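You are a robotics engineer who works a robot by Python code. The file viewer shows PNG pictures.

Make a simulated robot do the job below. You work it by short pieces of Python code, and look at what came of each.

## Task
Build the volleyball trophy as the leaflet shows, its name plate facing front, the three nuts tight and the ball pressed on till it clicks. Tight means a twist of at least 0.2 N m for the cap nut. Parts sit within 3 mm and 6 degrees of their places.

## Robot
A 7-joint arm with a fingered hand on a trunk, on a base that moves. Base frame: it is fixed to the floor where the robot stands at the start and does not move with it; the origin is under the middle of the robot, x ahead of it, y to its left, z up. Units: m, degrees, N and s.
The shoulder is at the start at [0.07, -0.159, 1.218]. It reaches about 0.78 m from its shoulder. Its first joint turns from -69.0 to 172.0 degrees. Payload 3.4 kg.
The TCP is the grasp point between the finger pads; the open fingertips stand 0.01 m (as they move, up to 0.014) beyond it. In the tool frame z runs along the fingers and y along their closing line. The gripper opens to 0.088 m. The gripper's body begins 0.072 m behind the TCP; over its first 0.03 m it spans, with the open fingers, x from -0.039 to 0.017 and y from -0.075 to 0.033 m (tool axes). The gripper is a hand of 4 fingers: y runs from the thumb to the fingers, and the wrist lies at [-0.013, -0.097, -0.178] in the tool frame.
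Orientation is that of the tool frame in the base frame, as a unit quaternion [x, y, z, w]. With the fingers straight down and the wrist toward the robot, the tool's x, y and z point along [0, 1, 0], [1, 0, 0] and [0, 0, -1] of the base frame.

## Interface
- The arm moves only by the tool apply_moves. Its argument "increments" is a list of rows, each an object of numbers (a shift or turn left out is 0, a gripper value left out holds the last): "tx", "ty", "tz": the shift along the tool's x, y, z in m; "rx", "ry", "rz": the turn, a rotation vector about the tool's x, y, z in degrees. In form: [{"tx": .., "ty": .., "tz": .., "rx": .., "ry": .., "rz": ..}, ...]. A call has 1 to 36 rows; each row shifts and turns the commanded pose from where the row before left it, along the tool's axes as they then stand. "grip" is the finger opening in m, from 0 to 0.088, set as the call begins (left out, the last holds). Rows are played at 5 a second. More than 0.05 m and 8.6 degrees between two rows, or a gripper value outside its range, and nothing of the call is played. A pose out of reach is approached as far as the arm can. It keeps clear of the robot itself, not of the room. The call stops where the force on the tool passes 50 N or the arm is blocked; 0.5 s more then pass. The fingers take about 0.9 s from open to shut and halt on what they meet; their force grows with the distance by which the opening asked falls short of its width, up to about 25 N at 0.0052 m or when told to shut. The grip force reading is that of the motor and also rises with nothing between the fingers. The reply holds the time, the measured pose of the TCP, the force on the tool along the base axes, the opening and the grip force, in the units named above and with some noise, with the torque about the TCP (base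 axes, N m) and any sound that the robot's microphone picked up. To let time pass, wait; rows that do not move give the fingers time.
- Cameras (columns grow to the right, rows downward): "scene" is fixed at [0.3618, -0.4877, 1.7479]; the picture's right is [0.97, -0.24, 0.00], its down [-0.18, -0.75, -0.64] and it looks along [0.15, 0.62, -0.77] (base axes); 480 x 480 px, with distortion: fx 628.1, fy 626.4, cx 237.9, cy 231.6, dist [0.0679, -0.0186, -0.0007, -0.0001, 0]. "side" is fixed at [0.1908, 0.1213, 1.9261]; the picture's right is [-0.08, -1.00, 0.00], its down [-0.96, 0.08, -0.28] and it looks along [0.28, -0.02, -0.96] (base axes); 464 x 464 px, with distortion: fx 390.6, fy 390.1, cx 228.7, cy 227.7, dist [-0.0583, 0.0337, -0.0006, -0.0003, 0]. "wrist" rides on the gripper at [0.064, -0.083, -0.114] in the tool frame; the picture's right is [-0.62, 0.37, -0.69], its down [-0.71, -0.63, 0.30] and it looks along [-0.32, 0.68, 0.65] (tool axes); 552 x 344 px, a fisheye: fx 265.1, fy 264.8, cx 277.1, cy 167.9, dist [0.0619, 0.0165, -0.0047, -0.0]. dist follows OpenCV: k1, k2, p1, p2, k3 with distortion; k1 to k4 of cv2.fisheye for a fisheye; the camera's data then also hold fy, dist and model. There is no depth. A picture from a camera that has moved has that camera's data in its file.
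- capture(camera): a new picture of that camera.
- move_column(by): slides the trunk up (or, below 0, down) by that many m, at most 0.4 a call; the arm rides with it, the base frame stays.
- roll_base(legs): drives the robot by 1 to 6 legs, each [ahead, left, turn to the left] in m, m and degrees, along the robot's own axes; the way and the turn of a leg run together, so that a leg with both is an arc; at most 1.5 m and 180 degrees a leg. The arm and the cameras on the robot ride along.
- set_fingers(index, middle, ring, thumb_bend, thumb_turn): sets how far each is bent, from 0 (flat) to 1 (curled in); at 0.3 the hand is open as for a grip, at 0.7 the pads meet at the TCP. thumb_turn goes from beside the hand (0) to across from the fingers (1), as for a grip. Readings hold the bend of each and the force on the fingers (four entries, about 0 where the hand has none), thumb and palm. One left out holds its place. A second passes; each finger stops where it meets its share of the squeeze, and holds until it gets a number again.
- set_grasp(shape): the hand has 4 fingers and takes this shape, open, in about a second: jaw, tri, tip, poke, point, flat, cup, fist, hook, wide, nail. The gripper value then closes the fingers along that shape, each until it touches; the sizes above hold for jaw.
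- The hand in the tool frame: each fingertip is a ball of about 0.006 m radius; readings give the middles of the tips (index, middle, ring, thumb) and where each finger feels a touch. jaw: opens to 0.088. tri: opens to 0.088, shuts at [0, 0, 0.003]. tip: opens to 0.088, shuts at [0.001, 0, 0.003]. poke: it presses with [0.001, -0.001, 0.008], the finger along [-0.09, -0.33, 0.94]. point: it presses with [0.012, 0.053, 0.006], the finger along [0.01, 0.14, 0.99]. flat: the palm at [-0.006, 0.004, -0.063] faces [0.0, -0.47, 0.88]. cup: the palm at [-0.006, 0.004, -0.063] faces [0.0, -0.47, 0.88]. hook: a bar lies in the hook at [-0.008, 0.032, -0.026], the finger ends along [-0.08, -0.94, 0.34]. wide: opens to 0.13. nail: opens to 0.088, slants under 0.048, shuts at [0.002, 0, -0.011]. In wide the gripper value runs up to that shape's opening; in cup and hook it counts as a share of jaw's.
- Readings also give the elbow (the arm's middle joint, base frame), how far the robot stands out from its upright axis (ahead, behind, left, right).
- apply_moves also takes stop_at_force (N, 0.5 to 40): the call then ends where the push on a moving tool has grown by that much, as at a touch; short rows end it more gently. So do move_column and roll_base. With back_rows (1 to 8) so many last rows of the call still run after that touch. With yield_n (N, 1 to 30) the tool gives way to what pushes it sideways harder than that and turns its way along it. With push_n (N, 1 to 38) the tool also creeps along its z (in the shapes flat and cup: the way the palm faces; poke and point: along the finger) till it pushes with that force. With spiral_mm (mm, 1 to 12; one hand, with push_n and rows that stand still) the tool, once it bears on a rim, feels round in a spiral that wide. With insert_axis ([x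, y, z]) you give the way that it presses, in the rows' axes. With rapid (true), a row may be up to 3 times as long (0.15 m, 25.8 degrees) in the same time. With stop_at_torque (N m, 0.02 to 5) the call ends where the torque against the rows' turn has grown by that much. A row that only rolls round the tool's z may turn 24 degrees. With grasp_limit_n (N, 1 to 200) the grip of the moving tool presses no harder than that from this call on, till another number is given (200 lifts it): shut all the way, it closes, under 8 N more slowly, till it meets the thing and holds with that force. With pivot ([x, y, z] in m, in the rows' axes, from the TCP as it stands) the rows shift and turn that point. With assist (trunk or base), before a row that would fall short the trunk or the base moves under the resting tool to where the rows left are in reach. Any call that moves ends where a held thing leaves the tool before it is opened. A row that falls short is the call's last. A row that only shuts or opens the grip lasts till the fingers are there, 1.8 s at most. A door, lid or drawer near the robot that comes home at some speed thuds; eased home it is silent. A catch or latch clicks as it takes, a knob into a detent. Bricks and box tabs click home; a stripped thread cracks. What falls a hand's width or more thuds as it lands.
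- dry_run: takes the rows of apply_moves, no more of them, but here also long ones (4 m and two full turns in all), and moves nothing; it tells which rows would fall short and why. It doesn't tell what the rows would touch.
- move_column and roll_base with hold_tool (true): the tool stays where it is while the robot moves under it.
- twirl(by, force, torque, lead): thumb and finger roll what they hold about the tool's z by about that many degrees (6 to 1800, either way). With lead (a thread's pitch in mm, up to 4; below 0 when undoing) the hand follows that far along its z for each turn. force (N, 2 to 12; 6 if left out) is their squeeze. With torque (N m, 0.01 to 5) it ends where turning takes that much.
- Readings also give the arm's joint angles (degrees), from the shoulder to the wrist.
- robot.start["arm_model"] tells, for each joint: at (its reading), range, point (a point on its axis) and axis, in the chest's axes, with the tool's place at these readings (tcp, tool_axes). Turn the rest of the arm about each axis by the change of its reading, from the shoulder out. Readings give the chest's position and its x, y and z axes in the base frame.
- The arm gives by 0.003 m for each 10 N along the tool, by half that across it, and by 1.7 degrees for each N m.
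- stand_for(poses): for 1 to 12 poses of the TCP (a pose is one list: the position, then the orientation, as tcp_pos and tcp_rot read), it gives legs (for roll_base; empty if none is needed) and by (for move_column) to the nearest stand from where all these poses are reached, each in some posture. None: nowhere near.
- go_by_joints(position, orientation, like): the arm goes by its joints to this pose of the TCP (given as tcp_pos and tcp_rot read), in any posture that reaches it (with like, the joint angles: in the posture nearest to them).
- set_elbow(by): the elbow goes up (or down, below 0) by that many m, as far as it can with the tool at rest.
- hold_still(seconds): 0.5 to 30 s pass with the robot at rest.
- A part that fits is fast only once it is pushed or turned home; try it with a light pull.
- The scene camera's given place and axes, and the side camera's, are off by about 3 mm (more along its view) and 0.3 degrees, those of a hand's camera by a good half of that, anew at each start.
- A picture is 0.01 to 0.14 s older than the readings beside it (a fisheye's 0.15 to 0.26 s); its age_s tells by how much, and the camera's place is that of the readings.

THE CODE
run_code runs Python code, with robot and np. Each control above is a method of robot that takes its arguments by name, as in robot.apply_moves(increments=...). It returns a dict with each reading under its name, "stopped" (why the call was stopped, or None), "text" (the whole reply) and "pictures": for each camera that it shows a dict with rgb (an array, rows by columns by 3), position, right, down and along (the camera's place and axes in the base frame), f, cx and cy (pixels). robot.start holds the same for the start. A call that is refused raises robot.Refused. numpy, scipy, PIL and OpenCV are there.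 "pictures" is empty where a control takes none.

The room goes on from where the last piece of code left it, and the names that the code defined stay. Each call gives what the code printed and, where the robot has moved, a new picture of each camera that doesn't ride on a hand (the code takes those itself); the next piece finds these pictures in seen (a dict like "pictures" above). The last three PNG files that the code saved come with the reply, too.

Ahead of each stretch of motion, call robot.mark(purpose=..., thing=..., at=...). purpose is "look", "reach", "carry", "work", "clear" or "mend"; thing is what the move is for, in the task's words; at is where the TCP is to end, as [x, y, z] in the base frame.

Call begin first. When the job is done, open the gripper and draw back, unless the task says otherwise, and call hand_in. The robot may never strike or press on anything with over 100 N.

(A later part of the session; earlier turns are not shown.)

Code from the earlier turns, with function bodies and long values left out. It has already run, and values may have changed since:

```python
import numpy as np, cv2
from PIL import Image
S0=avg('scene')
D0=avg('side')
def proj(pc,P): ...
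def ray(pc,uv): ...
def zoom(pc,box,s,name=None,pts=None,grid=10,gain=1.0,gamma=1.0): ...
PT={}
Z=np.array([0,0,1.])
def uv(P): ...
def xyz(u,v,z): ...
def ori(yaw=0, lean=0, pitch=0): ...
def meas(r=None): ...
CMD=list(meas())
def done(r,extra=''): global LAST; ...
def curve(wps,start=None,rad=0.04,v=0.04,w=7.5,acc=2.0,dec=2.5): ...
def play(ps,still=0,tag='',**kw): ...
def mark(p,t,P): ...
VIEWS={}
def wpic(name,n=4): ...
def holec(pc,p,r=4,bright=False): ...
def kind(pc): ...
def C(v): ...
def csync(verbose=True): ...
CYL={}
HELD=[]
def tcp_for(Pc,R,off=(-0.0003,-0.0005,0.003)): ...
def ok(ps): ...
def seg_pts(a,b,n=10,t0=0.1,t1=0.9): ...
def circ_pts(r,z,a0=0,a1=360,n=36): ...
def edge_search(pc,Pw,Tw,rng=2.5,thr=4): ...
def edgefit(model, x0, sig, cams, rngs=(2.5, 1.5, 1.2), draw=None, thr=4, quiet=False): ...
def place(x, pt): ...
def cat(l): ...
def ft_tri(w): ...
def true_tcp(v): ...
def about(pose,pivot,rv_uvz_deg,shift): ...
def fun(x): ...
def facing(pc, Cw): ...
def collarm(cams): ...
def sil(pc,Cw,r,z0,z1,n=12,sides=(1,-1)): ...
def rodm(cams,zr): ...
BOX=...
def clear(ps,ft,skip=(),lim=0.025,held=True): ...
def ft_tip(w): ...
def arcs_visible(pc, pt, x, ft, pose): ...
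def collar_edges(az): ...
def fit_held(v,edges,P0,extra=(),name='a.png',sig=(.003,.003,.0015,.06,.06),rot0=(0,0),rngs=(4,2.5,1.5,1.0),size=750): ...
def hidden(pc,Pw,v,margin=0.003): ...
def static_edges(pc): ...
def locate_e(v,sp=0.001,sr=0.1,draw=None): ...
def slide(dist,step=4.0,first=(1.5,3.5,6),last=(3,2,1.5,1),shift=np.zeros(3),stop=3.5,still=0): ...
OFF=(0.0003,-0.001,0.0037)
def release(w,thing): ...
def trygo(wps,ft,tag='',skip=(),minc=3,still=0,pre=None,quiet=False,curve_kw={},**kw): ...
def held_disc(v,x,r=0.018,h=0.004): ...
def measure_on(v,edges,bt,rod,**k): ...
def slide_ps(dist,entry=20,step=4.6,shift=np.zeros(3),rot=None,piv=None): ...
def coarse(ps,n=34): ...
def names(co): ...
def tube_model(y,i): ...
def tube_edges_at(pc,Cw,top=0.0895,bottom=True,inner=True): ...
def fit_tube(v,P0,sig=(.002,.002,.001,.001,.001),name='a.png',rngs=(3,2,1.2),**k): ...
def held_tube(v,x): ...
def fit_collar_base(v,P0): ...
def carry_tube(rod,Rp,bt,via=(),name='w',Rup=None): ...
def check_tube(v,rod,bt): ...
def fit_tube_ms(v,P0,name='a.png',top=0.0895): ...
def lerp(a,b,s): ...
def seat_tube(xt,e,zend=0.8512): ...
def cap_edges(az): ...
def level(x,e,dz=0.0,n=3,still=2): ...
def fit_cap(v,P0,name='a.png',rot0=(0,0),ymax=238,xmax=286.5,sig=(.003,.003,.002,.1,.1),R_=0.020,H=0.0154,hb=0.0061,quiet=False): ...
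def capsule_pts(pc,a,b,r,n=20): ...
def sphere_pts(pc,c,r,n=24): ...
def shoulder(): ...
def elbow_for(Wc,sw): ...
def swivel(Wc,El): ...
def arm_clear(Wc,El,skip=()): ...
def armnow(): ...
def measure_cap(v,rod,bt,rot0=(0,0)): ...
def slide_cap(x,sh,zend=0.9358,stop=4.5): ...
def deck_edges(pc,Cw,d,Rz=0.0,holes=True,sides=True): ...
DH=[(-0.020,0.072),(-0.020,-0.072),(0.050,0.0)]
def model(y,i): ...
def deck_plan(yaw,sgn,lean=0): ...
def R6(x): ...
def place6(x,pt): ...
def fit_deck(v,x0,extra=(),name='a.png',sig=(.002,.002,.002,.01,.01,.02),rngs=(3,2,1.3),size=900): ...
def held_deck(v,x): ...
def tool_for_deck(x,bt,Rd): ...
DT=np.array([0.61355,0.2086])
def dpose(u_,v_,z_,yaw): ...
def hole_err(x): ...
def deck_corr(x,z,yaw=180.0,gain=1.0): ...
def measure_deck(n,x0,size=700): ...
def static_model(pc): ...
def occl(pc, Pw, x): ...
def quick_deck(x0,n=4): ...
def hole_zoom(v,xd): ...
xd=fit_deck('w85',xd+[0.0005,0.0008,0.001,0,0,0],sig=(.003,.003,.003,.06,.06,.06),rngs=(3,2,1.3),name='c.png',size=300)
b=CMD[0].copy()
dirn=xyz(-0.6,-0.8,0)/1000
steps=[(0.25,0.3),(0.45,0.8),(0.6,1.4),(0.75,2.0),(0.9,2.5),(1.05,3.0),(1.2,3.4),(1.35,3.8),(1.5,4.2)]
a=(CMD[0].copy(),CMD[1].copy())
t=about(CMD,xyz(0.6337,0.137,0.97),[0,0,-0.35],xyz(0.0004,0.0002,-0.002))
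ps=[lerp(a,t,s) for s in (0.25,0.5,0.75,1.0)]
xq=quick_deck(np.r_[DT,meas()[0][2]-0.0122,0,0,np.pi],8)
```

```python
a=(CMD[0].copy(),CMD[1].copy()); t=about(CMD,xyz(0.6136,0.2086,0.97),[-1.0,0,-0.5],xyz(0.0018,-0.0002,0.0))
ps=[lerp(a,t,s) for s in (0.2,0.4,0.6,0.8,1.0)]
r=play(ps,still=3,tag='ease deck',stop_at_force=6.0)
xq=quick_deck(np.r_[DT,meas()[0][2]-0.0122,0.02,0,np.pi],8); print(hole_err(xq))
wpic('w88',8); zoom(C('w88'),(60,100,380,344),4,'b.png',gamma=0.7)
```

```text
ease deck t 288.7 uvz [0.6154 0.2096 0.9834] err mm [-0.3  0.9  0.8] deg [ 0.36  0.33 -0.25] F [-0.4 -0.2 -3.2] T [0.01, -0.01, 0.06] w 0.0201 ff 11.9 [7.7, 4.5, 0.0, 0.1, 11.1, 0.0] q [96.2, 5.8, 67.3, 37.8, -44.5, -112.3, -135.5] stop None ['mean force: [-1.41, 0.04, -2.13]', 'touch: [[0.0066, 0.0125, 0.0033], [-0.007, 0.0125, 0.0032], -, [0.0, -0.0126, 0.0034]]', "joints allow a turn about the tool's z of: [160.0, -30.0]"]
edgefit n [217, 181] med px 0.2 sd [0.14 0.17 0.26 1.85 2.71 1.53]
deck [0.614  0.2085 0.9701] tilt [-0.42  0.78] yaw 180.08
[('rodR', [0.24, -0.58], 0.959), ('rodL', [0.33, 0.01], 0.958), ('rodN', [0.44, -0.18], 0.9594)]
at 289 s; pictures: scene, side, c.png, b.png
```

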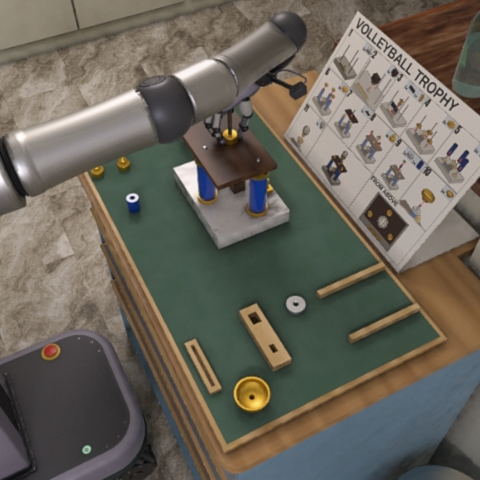

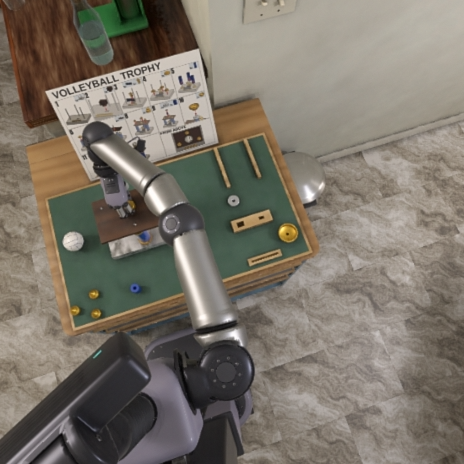

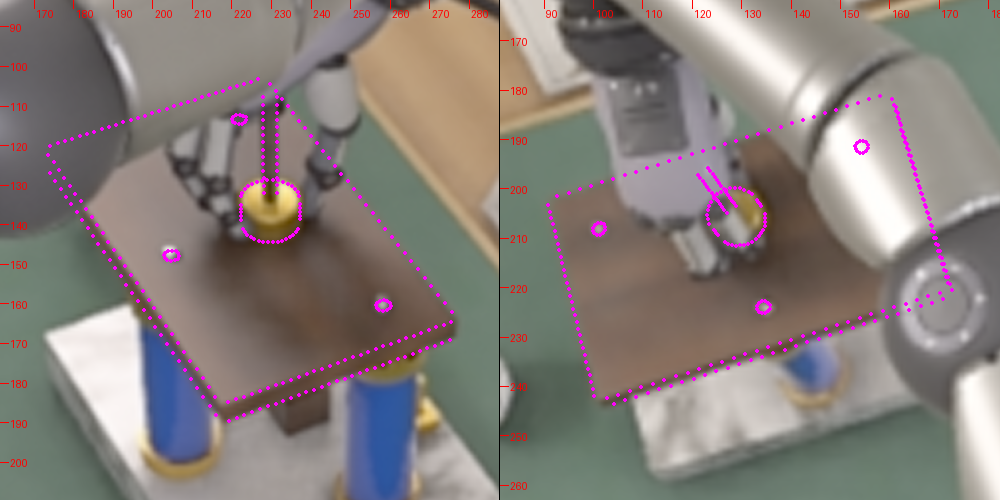

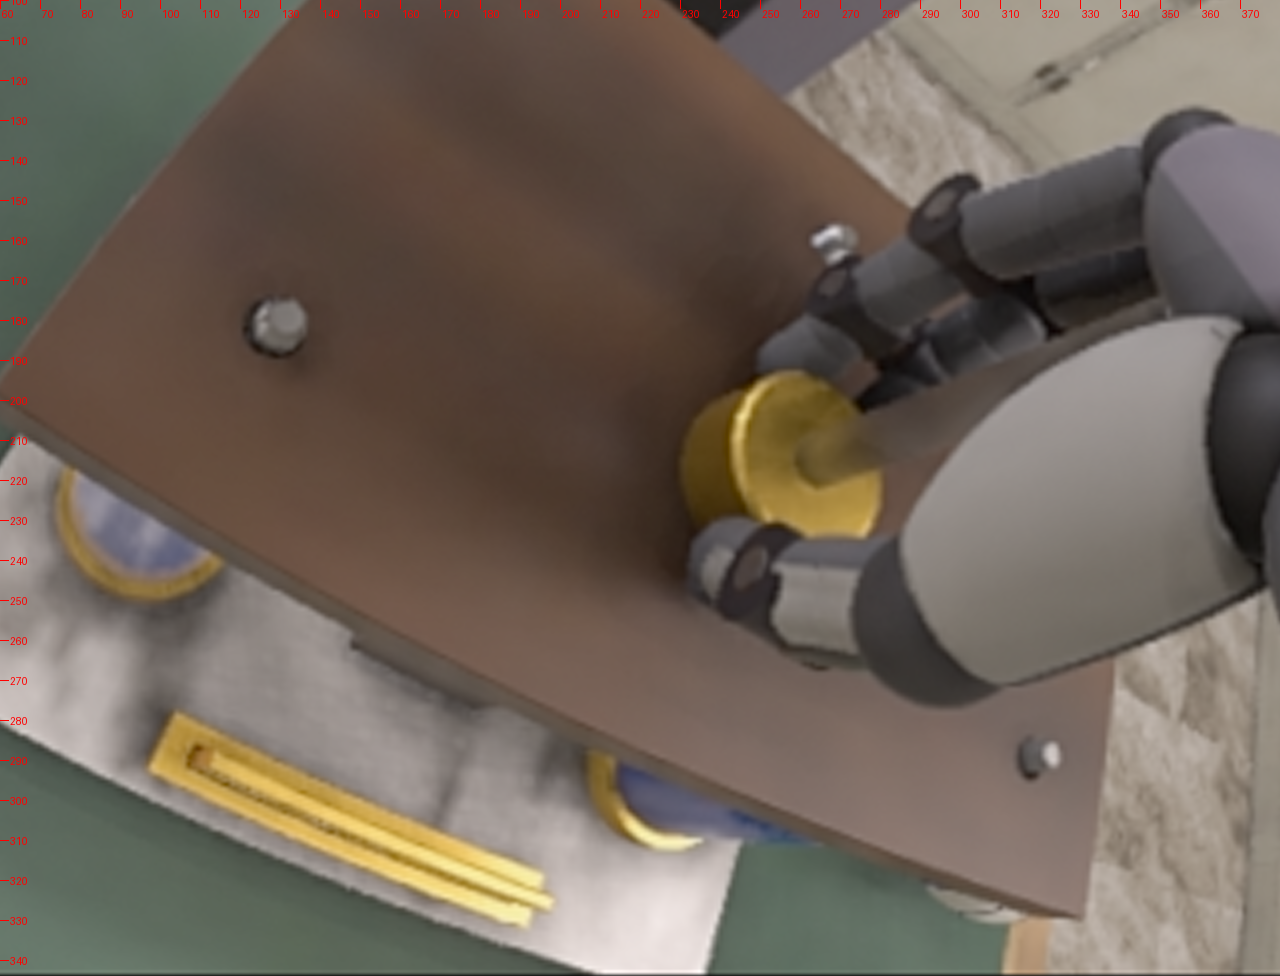

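```python
b=CMD[0]+xyz(-0.0008,0,0)
ps=[(b-Z*z/1000,CMD[1]) for z in (1,2.5,4,5.3,6.2,6.9,7.5)]
r=play(ps,still=2,tag='seat deck',stop_at_force=5.0)
xq=quick_deck(np.r_[DT,0.964,0,0,np.pi],8); print(hole_err(xq))
wpic('w89',8); zoom(C('w89'),(60,100,380,344),4,'b.png',gamma=0.7)
```

```text
seat deck t 290.7 uvz [0.6128 0.2091 0.9752] err mm [-2.1  0.4  0.1] deg [ 0.33  0.18 -0.08] F [-0.5 -0.5 -2. ] T [0.01, -0.02, 0.03] w 0.0202 ff 11.6 [7.5, 5.1, 0.0, 0.0, 11.8, 0.0] q [95.7, 6.1, 67.0, 38.6, -44.6, -111.2, -135.3] stop None ['mean force: [0.54, -0.06, -1.52]', 'touch: [[0.0067, 0.0129, 0.0033], [-0.006, 0.0128, 0.003], -, [0.0002, -0.0123, 0.0027]]', "joints allow a turn about the tool's z of: [160.0, -30.0]"]
edgefit n [224, 171] med px 0.2 sd [0.15 0.18 0.27 2.01 2.71 1.59]
deck [0.6129 0.2087 0.9628] tilt [-0.13  0.34] yaw 180.0
[('rodR', [-0.82, -0.33], 0.9516), ('rodL', [-0.51, 0.27], 0.9512), ('rodN', [-0.52, 0.17], 0.9518)]
at 291 s; pictures: scene, side, c.png, b.png
```

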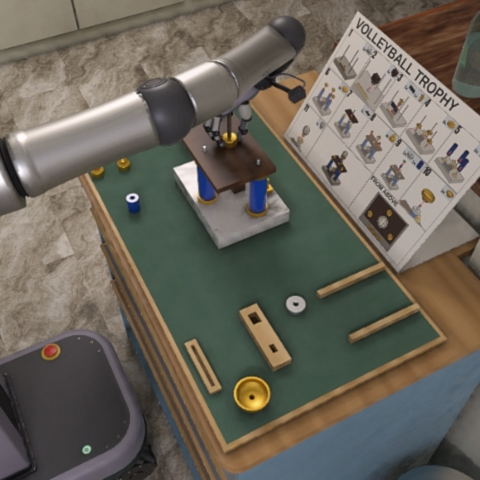

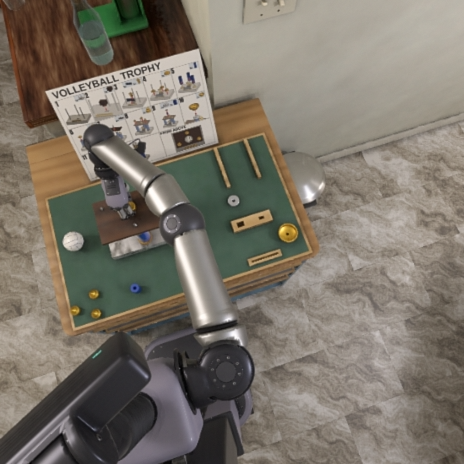

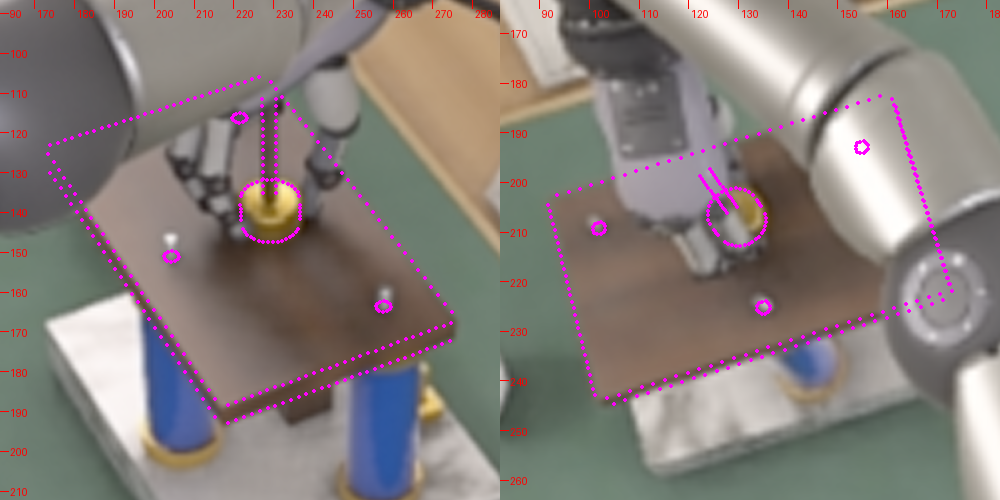

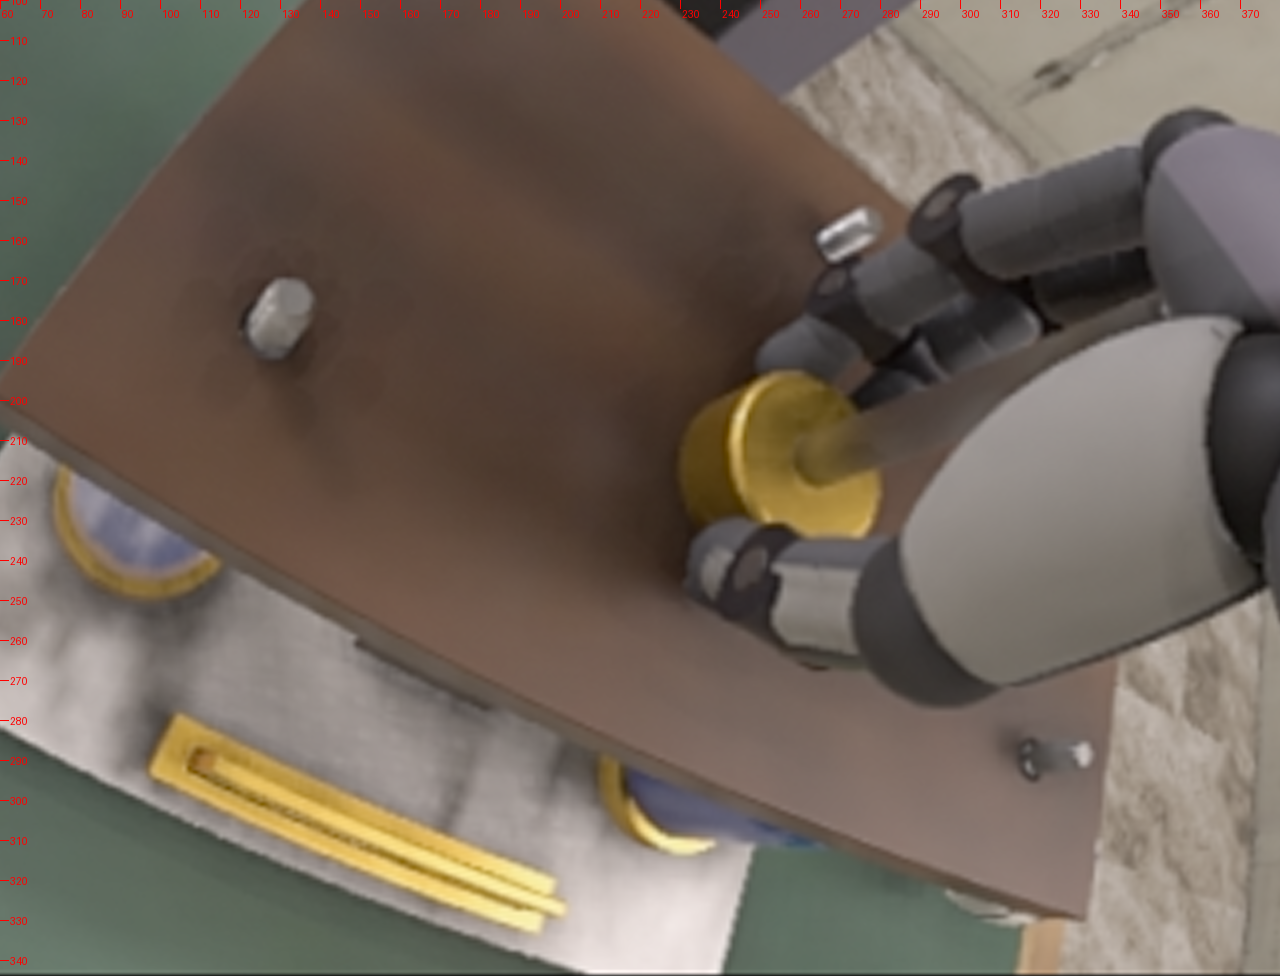

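```python
r=play([(CMD[0]-Z*0.0008,CMD[1]),(CMD[0]-Z*0.0015,CMD[1])],still=1,tag='seat deck',stop_at_force=5.0)
if r['stopped']: csync()
r=release(0.040,'wooden deck'); HELD.clear()
xq=quick_deck(np.r_[DT,0.963,0,0,np.pi],12); print(hole_err(xq))
pts=np.array([xyz(0.425,0.449,0.81),xyz(0.453,0.389,0.81),xyz(0.398,0.395,0.81)])
ims=[]
for pc in (C('sq'),C('dq')):
    p=proj(pc,pts); c=p.mean(0)-[0,3]; ims.append(zoom(pc,(c[0]-30,c[1]-30,c[0]+30,c[1]+30),12,pts=pts,gamma=0.7))
im=Image.new('RGB',(1440,720)); im.paste(ims[0],(0,0)); im.paste(ims[1],(720,0)); im.save('a.png')
best=[]
for k_,pc in VIEWS.items():
    if kind(pc)=='W':
        d=pts[1]-pc['position']; p=proj(C(k_),pts+Z*0.012)
        if (d@pc['along'])>0 and ((p[:,0]>5)&(p[:,0]<545)&(p[:,1]>5)&(p[:,1]<340)).any(): best.append((round(float(np.linalg.norm(d)),3),k_,np.round(p).tolist()))
print(sorted(best)[:8])
```

```text
seat deck t 291.5 uvz [0.6133 0.2087 0.9749] err mm [-1.7 -0.   1.3] deg [ 0.33  0.18 -0.08] F [-0.9  0.2  0.9] T [0.01, 0.02, 0.02] w 0.0202 ff 11.9 [7.6, 5.3, 0.0, 0.0, 11.8, 0.2] q [95.6, 5.9, 66.9, 37.9, -44.6, -111.4, -135.7] stop None ['touch: [[0.007, 0.0124, 0.0026], [-0.0062, 0.0129, 0.0033], -, [0.0002, -0.0132, 0.0029]]', "joints allow a turn about the tool's z of: [160.0, -30.0]"]
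open t 293.1 uvz [0.6151 0.2089 0.9747] err mm [0.1 0.2 1.1] deg [ 0.14  0.05 -0.16] F [-0.1 -0.2  0.8] T [0.0, -0.06, -0.02] w 0.0423 ff 0.0 [0.0, 0.0, 0.0, 0.1, 1.6, 0.2] q [95.6, 5.9, 66.9, 38.1, -44.7, -111.3, -135.6] stop None ['mean force: [-0.27, -0.05, 1.66]', 'touch: [-, -, -, [0.0003, -0.0333, 0.0096]]', "joints allow a turn about the tool's z of: [160.0, -30.0]"]
edgefit n [220, 171] med px 0.2 sd [0.15 0.19 0.29 1.97 2.64 1.57]
deck [0.6136 0.2086 0.9627] tilt [0.03 0.52] yaw 179.99
[('rodR', [-0.23, -0.39], 0.9511), ('rodL', [0.11, 0.21], 0.9512), ('rodN', [0.09, 0.13], 0.9518)]
[(0.349, 'w11', [[22.0, 207.0], [55.0, 199.0], [18.0, 232.0]]), (0.349, 'w12', [[22.0, 207.0], [56.0, 199.0], [18.0, 233.0]]), (0.445, 'w89', [[331.0, 210.0], [307.0, 206.0], [314.0, 182.0]]), (0.45, 'w87', [[326.0, 214.0], [303.0, 210.0], [310.0, 186.0]]), (0.451, 'w86', [[326.0, 214.0], [303.0, 211.0], [310.0, 187.0]]), (0.451, 'w88', [[328.0, 211.0], [304.0, 208.0], [311.0, 184.0]]), (0.452, 'w83', [[324.0, 214.0], [301.0, 211.0], [308.0, 187.0]]), (0.452, 'w84', [[324.0, 214.0], [301.0, 211.0], [308.0, 187.0]])]
at 293 s; pictures: scene, side, c.png, a.png
```

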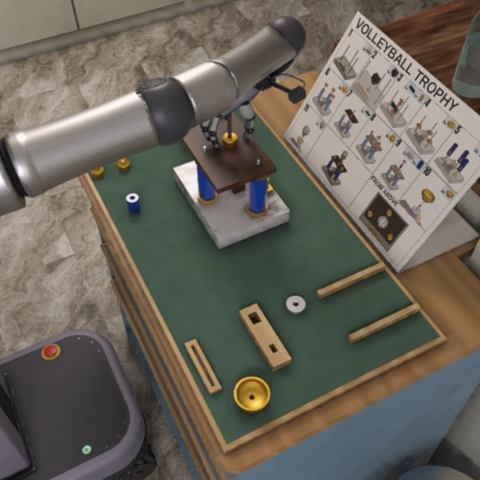

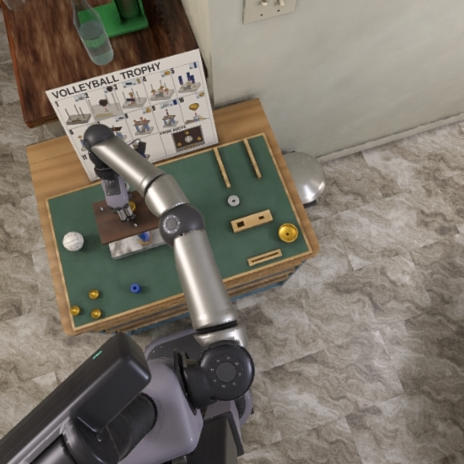

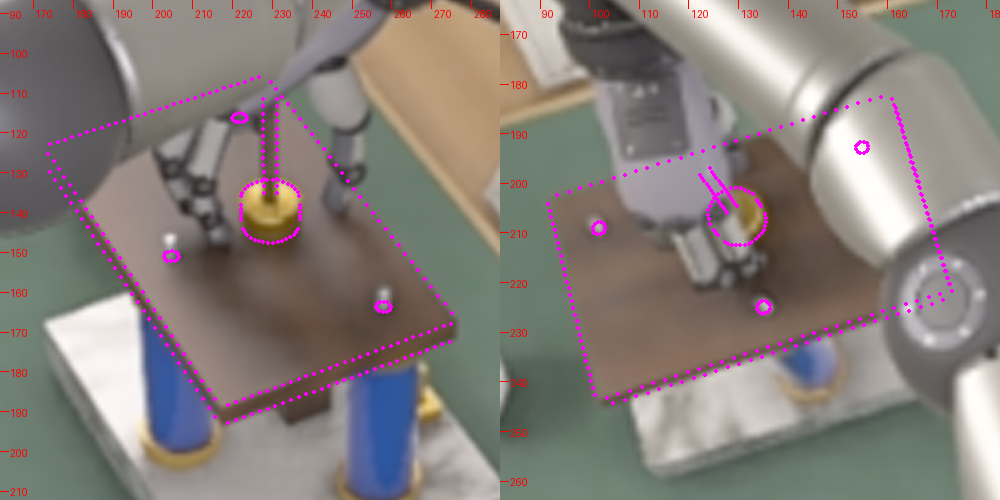

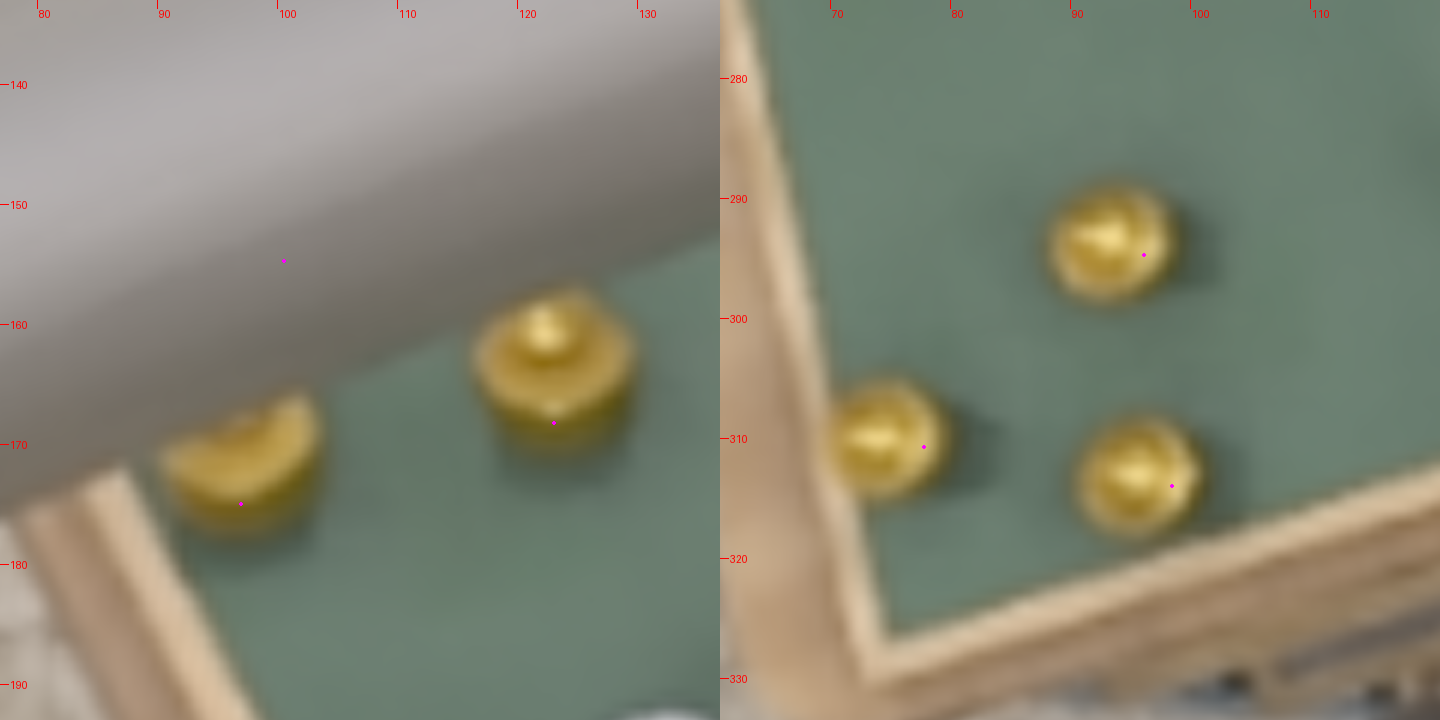

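```python
ims=[zoom(C('w11'),(0,175,80,255),9,pts=pts,gamma=0.7)]
p=proj(C(S0),pts); c=p.mean(0)-[0,5]; ims.append(zoom(C(S0),(c[0]-28,c[1]-28,c[0]+28,c[1]+28),720/56,pts=pts,gamma=0.7))
im=Image.new('RGB',(1440,720)); im.paste(ims[0],(0,0)); im.paste(ims[1],(720,0)); im.save('a.png')
ims=[zoom(C('w64'),(405,20,485,100),9,gamma=0.7),zoom(C('w48'),(345,65,405,125),12,gamma=0.7)]
im=Image.new('RGB',(1440,720)); im.paste(ims[0],(0,0)); im.paste(ims[1],(720,0)); im.save('b.png')
```

```text
at 293 s; pictures: a.png, b.png
```

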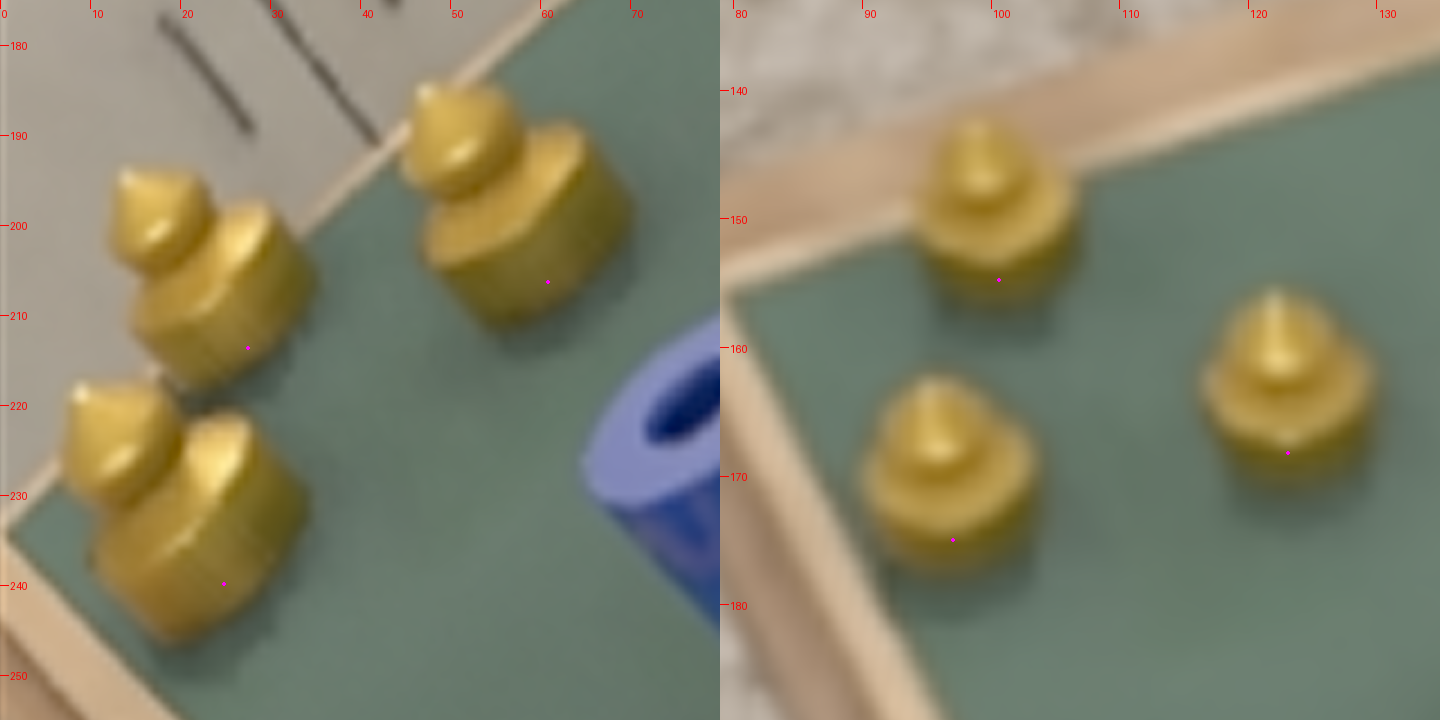

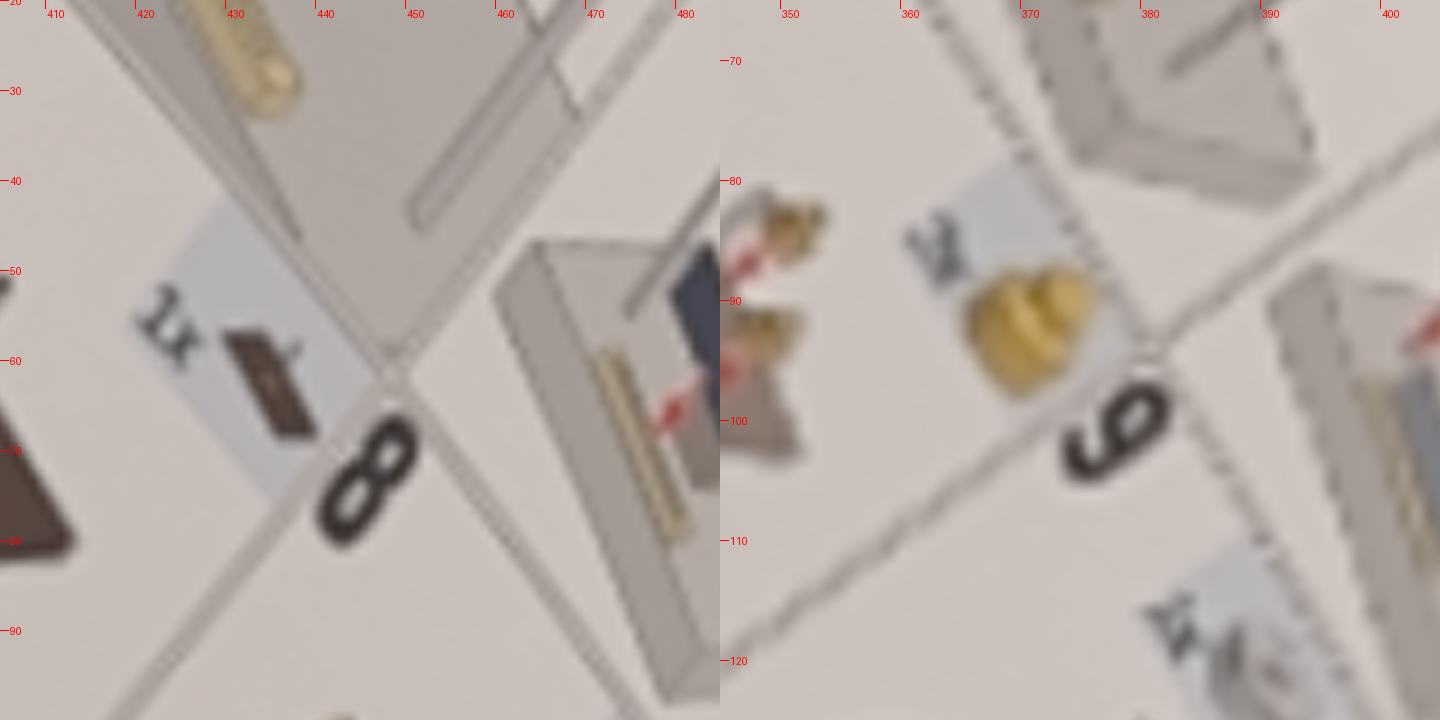

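```python
BOX['deck2']=(0.5418,0.6588,0.1138,0.3034,0.951,0.9635); BOX['deck']=(0.645,0.78,-0.185,-0.06,0.81,0.8235)
CYL['stud']=(xyz(*DT,1.0),0.003,0.96,1.0395); CYL['boss']=(xyz(*DT,1.0),0.0135,0.96,0.9775)
def nut_edges(pc,Cw,rb,hb,top=True):
    az=facing(pc,Cw); L=[circ_pts(rb,0,az-75,az+75,14),sil(pc,Cw,rb,0.002,hb-0.002,5)]
    if top: L.append(circ_pts(rb,hb,az-115,az+115,24))
    return cat(L)
cams_=[C(S0),C(D0),C('w11')]; N0=np.array([[0.425,0.449],[0.453,0.389],[0.398,0.395]])
def nmodel(y,i):
    return cat([place(np.r_[y[2*j:2*j+2],0.810,0,0,0],nut_edges(cams_[i],xyz(*N0[j],0.817),y[6],y[7])) for j in range(3)])
yn,sd=edgefit(nmodel,np.r_[N0.ravel(),0.0145,0.015],[.003]*6+[.002,.003],cams_,rngs=(2,1.5,1.0),draw=('a.png',480)); print(np.round(yn,4))
for j in range(3): PT['nut%d'%(j+1)]=xyz(*yn[2*j:2*j+2],0.81); CYL['nut%d'%(j+1)]=(PT['nut%d'%(j+1)],0.015,0.81,0.846)
P0=CMD[0].copy(); R0=CMD[1].copy()
for yaw in (50,70,30):
    Rn=ori(yaw,0,0); Pn=tcp_for(PT['nut2']+Z*0.009,Rn,OFF)
    wps=[(P0+Z*0.028,R0),(P0+xyz(0.004,0.05,0.04),R0),(xyz(0.56,0.34,1.03),ori(125,0,0)),(Pn+Z*0.13,ori(yaw+12,0,0)),(Pn+Z*0.055,Rn)]
    ps=curve(wps,rad=0.02); print(yaw,len(ps),ok(ps+[(Pn+Z*0.025,Rn),(Pn,Rn)]),clear(ps,ft_tri(0.042),skip=('deck2',)),clear(ps[2:],ft_tri(0.042)))
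```

```text
edgefit n [120, 109, 116] med px 0.2 sd [0.13 0.27 0.12 0.23 0.13 0.29 0.08 0.12]
[0.4275 0.4539 0.4559 0.392  0.3955 0.3891 0.0128 0.012 ]
50 20 (True, 'every row is in reach') {'stud': (7.3, 'palm'), 'boss': (7.6, 'f0'), 'rodN': (14.4, 'f0'), 'capN': (22.2, 'f0'), 'nut2': (24.5, 'thumb')} {'nut2': (24.5, 'thumb')}
70 18 (True, 'every row is in reach') {'stud': (6.9, 'palm'), 'boss': (7.5, 'f0'), 'rodN': (14.1, 'f0'), 'capN': (21.8, 'f0'), 'nut2': (24.5, 'thumb')} {'nut2': (24.5, 'thumb')}
30 23 (True, 'every row is in reach') {'stud': (7.1, 'palm'), 'boss': (7.6, 'f0'), 'rodN': (14.3, 'f0'), 'capN': (22.0, 'f0'), 'nut2': (24.5, 'thumb')} {'nut2': (24.5, 'thumb')}
at 293 s; pictures: scene, side, a.png
```

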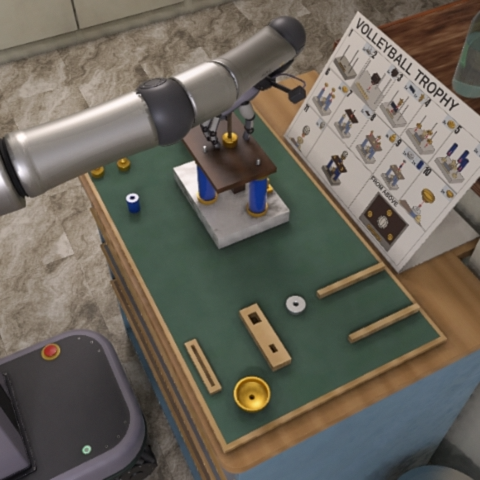

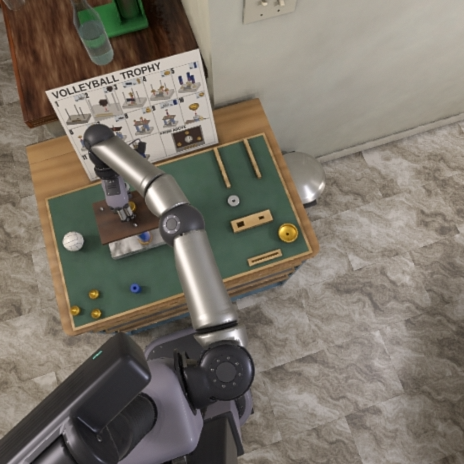

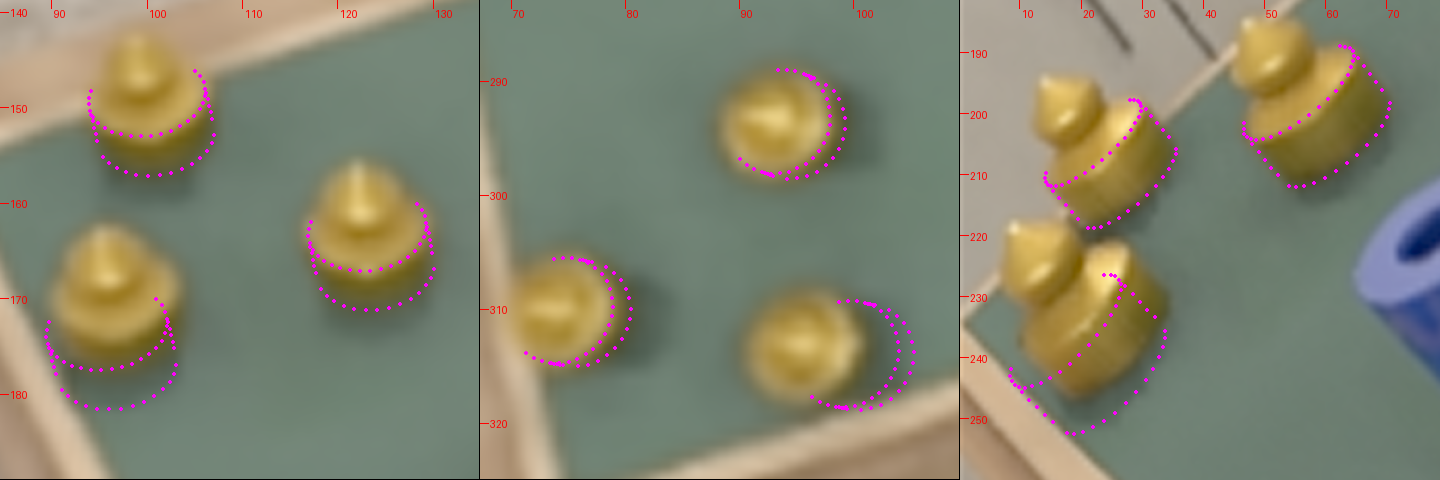

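```python
PT['nut3']=xyz(0.4008,0.3985,0.81); CYL['nut3']=(PT['nut3'],0.015,0.81,0.846)
Rn=ori(50,0,0); Pn=tcp_for(PT['nut2']+Z*0.008,Rn,OFF)
mark('reach','cap nut',Pn)
wps=[(P0+Z*0.028,R0),(P0+xyz(0.004,0.05,0.04),R0),(xyz(0.56,0.34,1.03),ori(125,0,0)),(Pn+Z*0.13,ori(62,0,0)),(Pn+Z*0.045,Rn)]
r=trygo(wps,ft_tri(0.042),'to nut',skip=('deck2',),curve_kw=dict(rad=0.02))
r=done(robot.set_grasp(shape='tip'),'tip')
wpic('w90',10); zoom(C('w90'),(40,100,340,344),4.4,'b.png',pts=[PT['nut%d'%j] for j in (1,2,3)],gamma=0.75,grid=20)
```

```text
to nut 21 (True, 'every row is in reach') {'stud': (6.9, 'palm'), 'boss': (7.5, 'f0'), 'rodN': (14.1, 'f0'), 'nut2': (14.7, 'thumb'), 'capN': (21.8, 'f0')}
to nut t 299.1 uvz [0.4549 0.3937 0.8658] err mm [-1.9  1.1 -0.9] deg [ 0.36 -0.05  0.15] F [-0.6 -0.6  0.3] T [-0.01, -0.01, -0.03] w 0.0392 ff 0.1 [0.0, 0.0, 0.1, 0.0, 0.0, 0.1] q [117.6, -4.6, 43.0, 118.2, 29.3, 32.3, -64.0] stop None ["joints allow a turn about the tool's z of: [100.0, -210.0]"]
tip t 300.0 uvz [0.4564 0.3924 0.8676] err mm [-0.4 -0.2  0.9] deg [ 0.36 -0.05  0.15] F [0.3 0.1 0.4] T [0.0, -0.03, -0.03] w 0.0829 ff 0.1 [0.1, 0.1, 0.1, 0.0, 0.0, 0.0] q [117.4, -4.6, 42.8, 118.1, 29.2, 32.3, -64.1] stop None []
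at 300 s; pictures: scene, side, b.png
```

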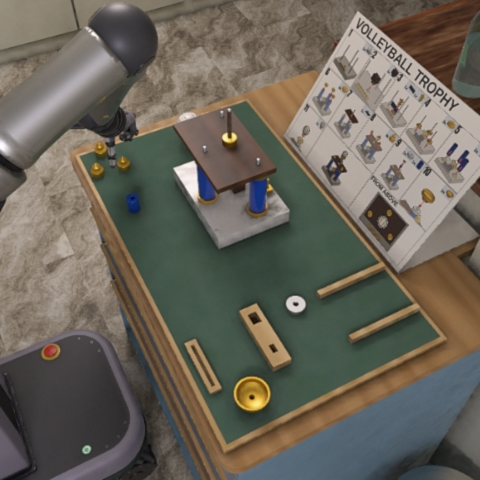

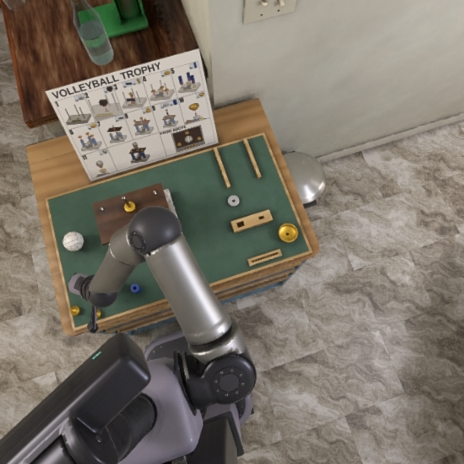

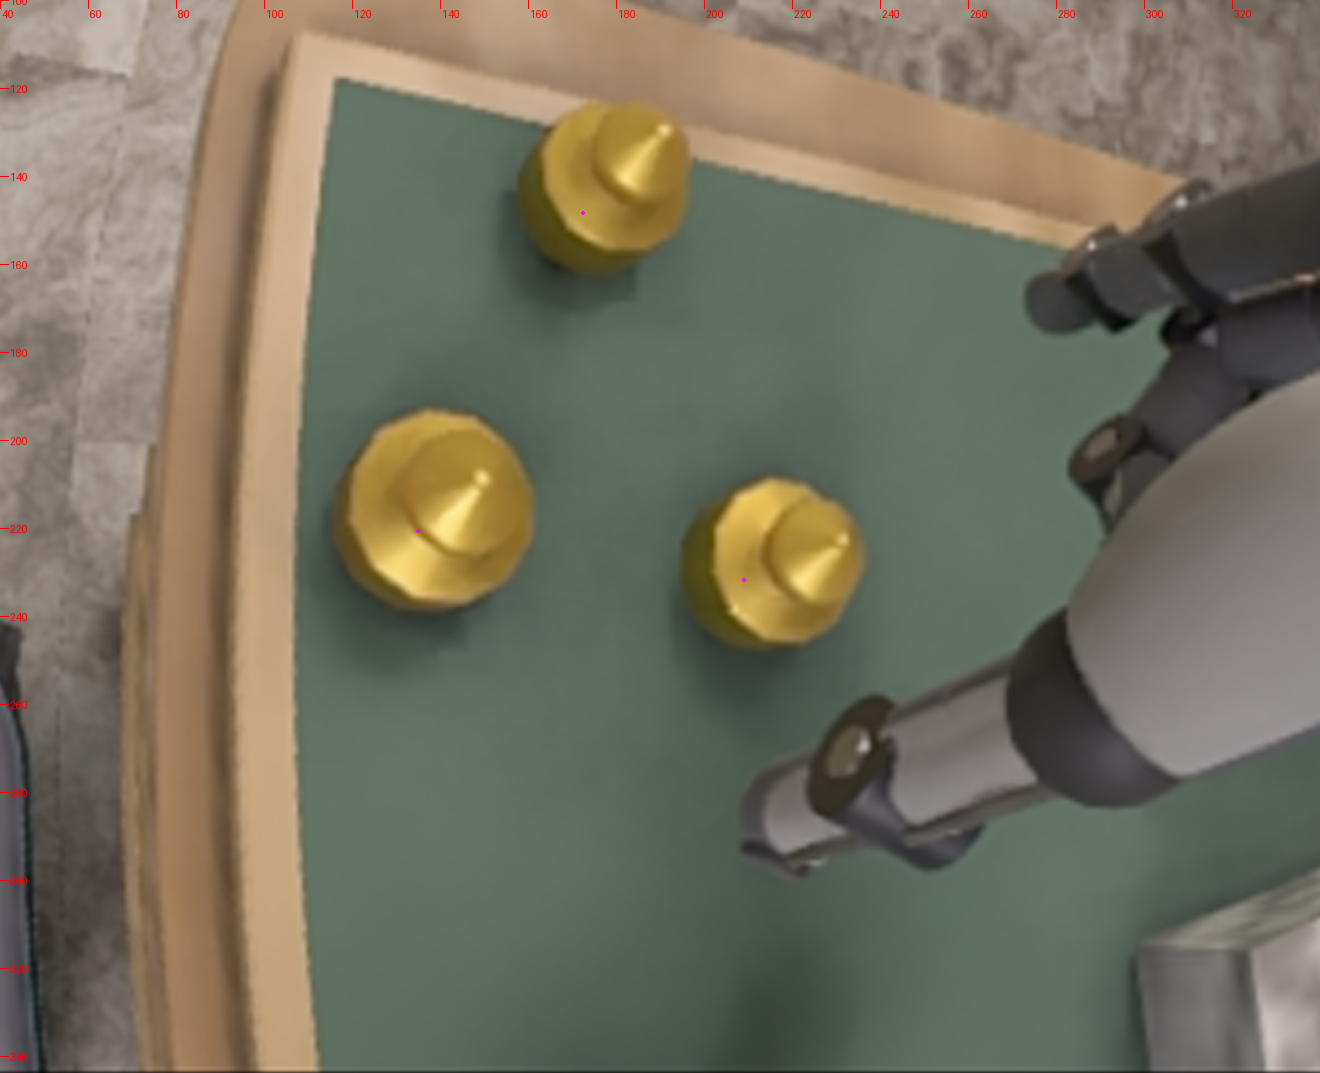

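```python
pc=C('w90')
def nut_E(pc,Cw,d,wide=True):
    rb,hb,ra,ha,ht=d; az=facing(pc,Cw)
    L=[circ_pts(rb,0,az-70,az+70,16),circ_pts(rb,hb,az-125,az+125,40),circ_pts(ra,ha,az-120,az+120,24)]
    return cat(L)
tips=[holec(pc,np.array(p_),r=2,bright=True) for p_ in ((191,129.5),(231.7,222.3),(149.4,208.3))]; print(tips)
N0=np.array([uv(PT['nut%d'%j])[:2] for j in (1,2,3)])
def nmodel(y,i):
    return cat([place(np.r_[y[2*j:2*j+2],0.810,0,0,0],nut_E(pc,xyz(*N0[j],0.82),y[6:11])) for j in range(3)])
yn,sd=edgefit(nmodel,np.r_[N0.ravel(),0.0128,0.012,0.0075,0.026,0.038],[.002]*6+[.001,.002,.002,.004,1e-5],[pc],rngs=(3,2,1.3,1.0),draw=('a.png',1000)); print(np.round(yn,4))
for j in range(3):
    o,d=ray(pc,np.array(tips[j][:2])) if isinstance(ray(pc,np.array(tips[j][:2])),tuple) else (pc['position'],ray(pc,np.array(tips[j][:2])))
    d=np.ravel(d); c=xyz(*yn[2*j:2*j+2],0); s=((c-o)[:2]@d[:2])/(d[:2]@d[:2]); print(j,np.round(uv(o+s*d),4))
print(uv(true_tcp('w90')[0]-CMD[0])*1000)
```

```text
[array([190.86903491, 129.47298692]), array([231.4532917 , 222.51672225]), array([149.46559502, 208.58813214])]
edgefit n [230] med px 0.2 sd [0.09 0.1  0.11 0.06 0.08 0.06 0.04 0.17 0.05 0.2  0.01]
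[0.4285 0.4561 0.4572 0.3938 0.4015 0.4004 0.0132 0.0117 0.0081 0.0225
 0.038 ]
0 [0.4283 0.4563 0.839 ]
1 [0.457  0.3945 0.8383]
2 [0.4013 0.4008 0.8393]
[0.34754298 0.1430012  0.39555286]
at 300 s; pictures: a.png
```

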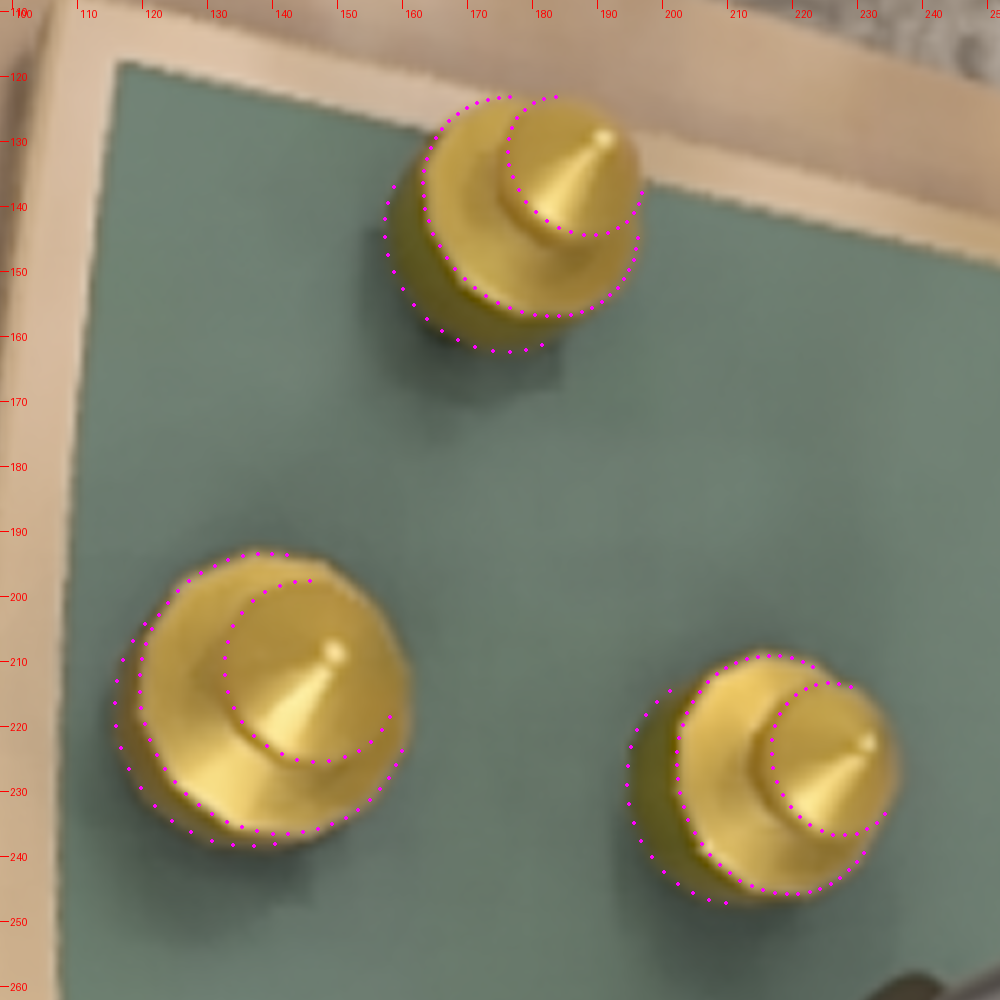

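```python
def poly_pts(R_,z,a0,a1,ph=0.0,per=4):
    L=[]
    for k_ in range(12):
        a=30*k_; mid=(a+np.degrees(ph)-a0)%360
        if mid<=(a1-a0):
            p=R_*np.array([np.cos(np.radians(a-15)),np.sin(np.radians(a-15))]); q=R_*np.array([np.cos(np.radians(a+15)),np.sin(np.radians(a+15))])
            L.append(seg_pts((*p,z),(*q,z),per,0.12,0.88))
    return cat(L)
NUT=dict(R=0.0135,hb=0.0118,ra=0.0081,ha=0.0225,ht=0.029)
def nut_poly(pc,Cw,ph):
    az=facing(pc,Cw); a=az-np.degrees(ph)
    return cat([poly_pts(NUT['R'],0,az-65,az+65,ph),poly_pts(NUT['R'],NUT['hb'],az-125,az+125,ph),circ_pts(NUT['ra'],NUT['ha'],a-120,a+120,24)])
def fit_nut(v,P0,sig=(.002,.002,.0008,.002,.002),name='a.png',mask=None,rot0=(0,0),size=600):
    pc=C(v); best=None
    for ph in np.radians((0,7.5,15,22.5)):
        x0=np.r_[uv(P0),rot0,ph]; E=nut_poly(pc,P0+Z*0.01,ph)
        if mask is not None:
            kp=mask(proj(pc,place6(x0,E)[0])); E=(E[0][kp],E[1][kp])
        x,sd=edgefit(lambda x,i:place6(x,E),x0,list(sig)+[0.1],[pc],rngs=(3,2,1.2),quiet=True)
        Pw,Tw=place6(x,E); q,n,g=edge_search(pc,Pw,Tw,1.2,4); res=np.abs(((proj(pc,Pw)-q)*n).sum(1)); sc=np.mean(np.where(g,np.minimum(res,0.6),0.6))
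        if best is None or sc<best[0]: best=(sc,x,E)
    sc,x,E=best; x,sd=edgefit(lambda x,i:place6(x,E),x,list(sig)+[0.1],[pc],rngs=(1.2,),draw=(name,size) if name else None,quiet=True)
    pose=true_tcp(v); print(v,'nut',round(sc,2),np.round(x[:3],4),'tilt',np.round(np.degrees(x[3:5]),1),'flat at',np.round(np.degrees(x[5])%30,1),'in tool',np.round(pose[1].T@(xyz(*x[:3])-pose[0]),4)); return x
XN={j:fit_nut('w90',xyz(*yn[2*j-2:2*j],0.81),name={1:'b.png',2:'a.png',3:'c.png'}[j],size=450) for j in (1,2,3)}
```

```text
w90 nut 0.22 [0.4287 0.4563 0.8095] tilt [ 0.  -0.1] flat at 7.6 in tool [0.0623 0.0302 0.0581]
w90 nut 0.18 [0.4569 0.3937 0.8104] tilt [-0.  0.] flat at 23.8 in tool [0.0005 0.0004 0.0567]
w90 nut 0.2 [0.4013 0.4001 0.8106] tilt [-1.1  0.1] flat at 26.8 in tool [ 0.0471 -0.0305  0.0567]
at 300 s; pictures: b.png, a.png, c.png
```

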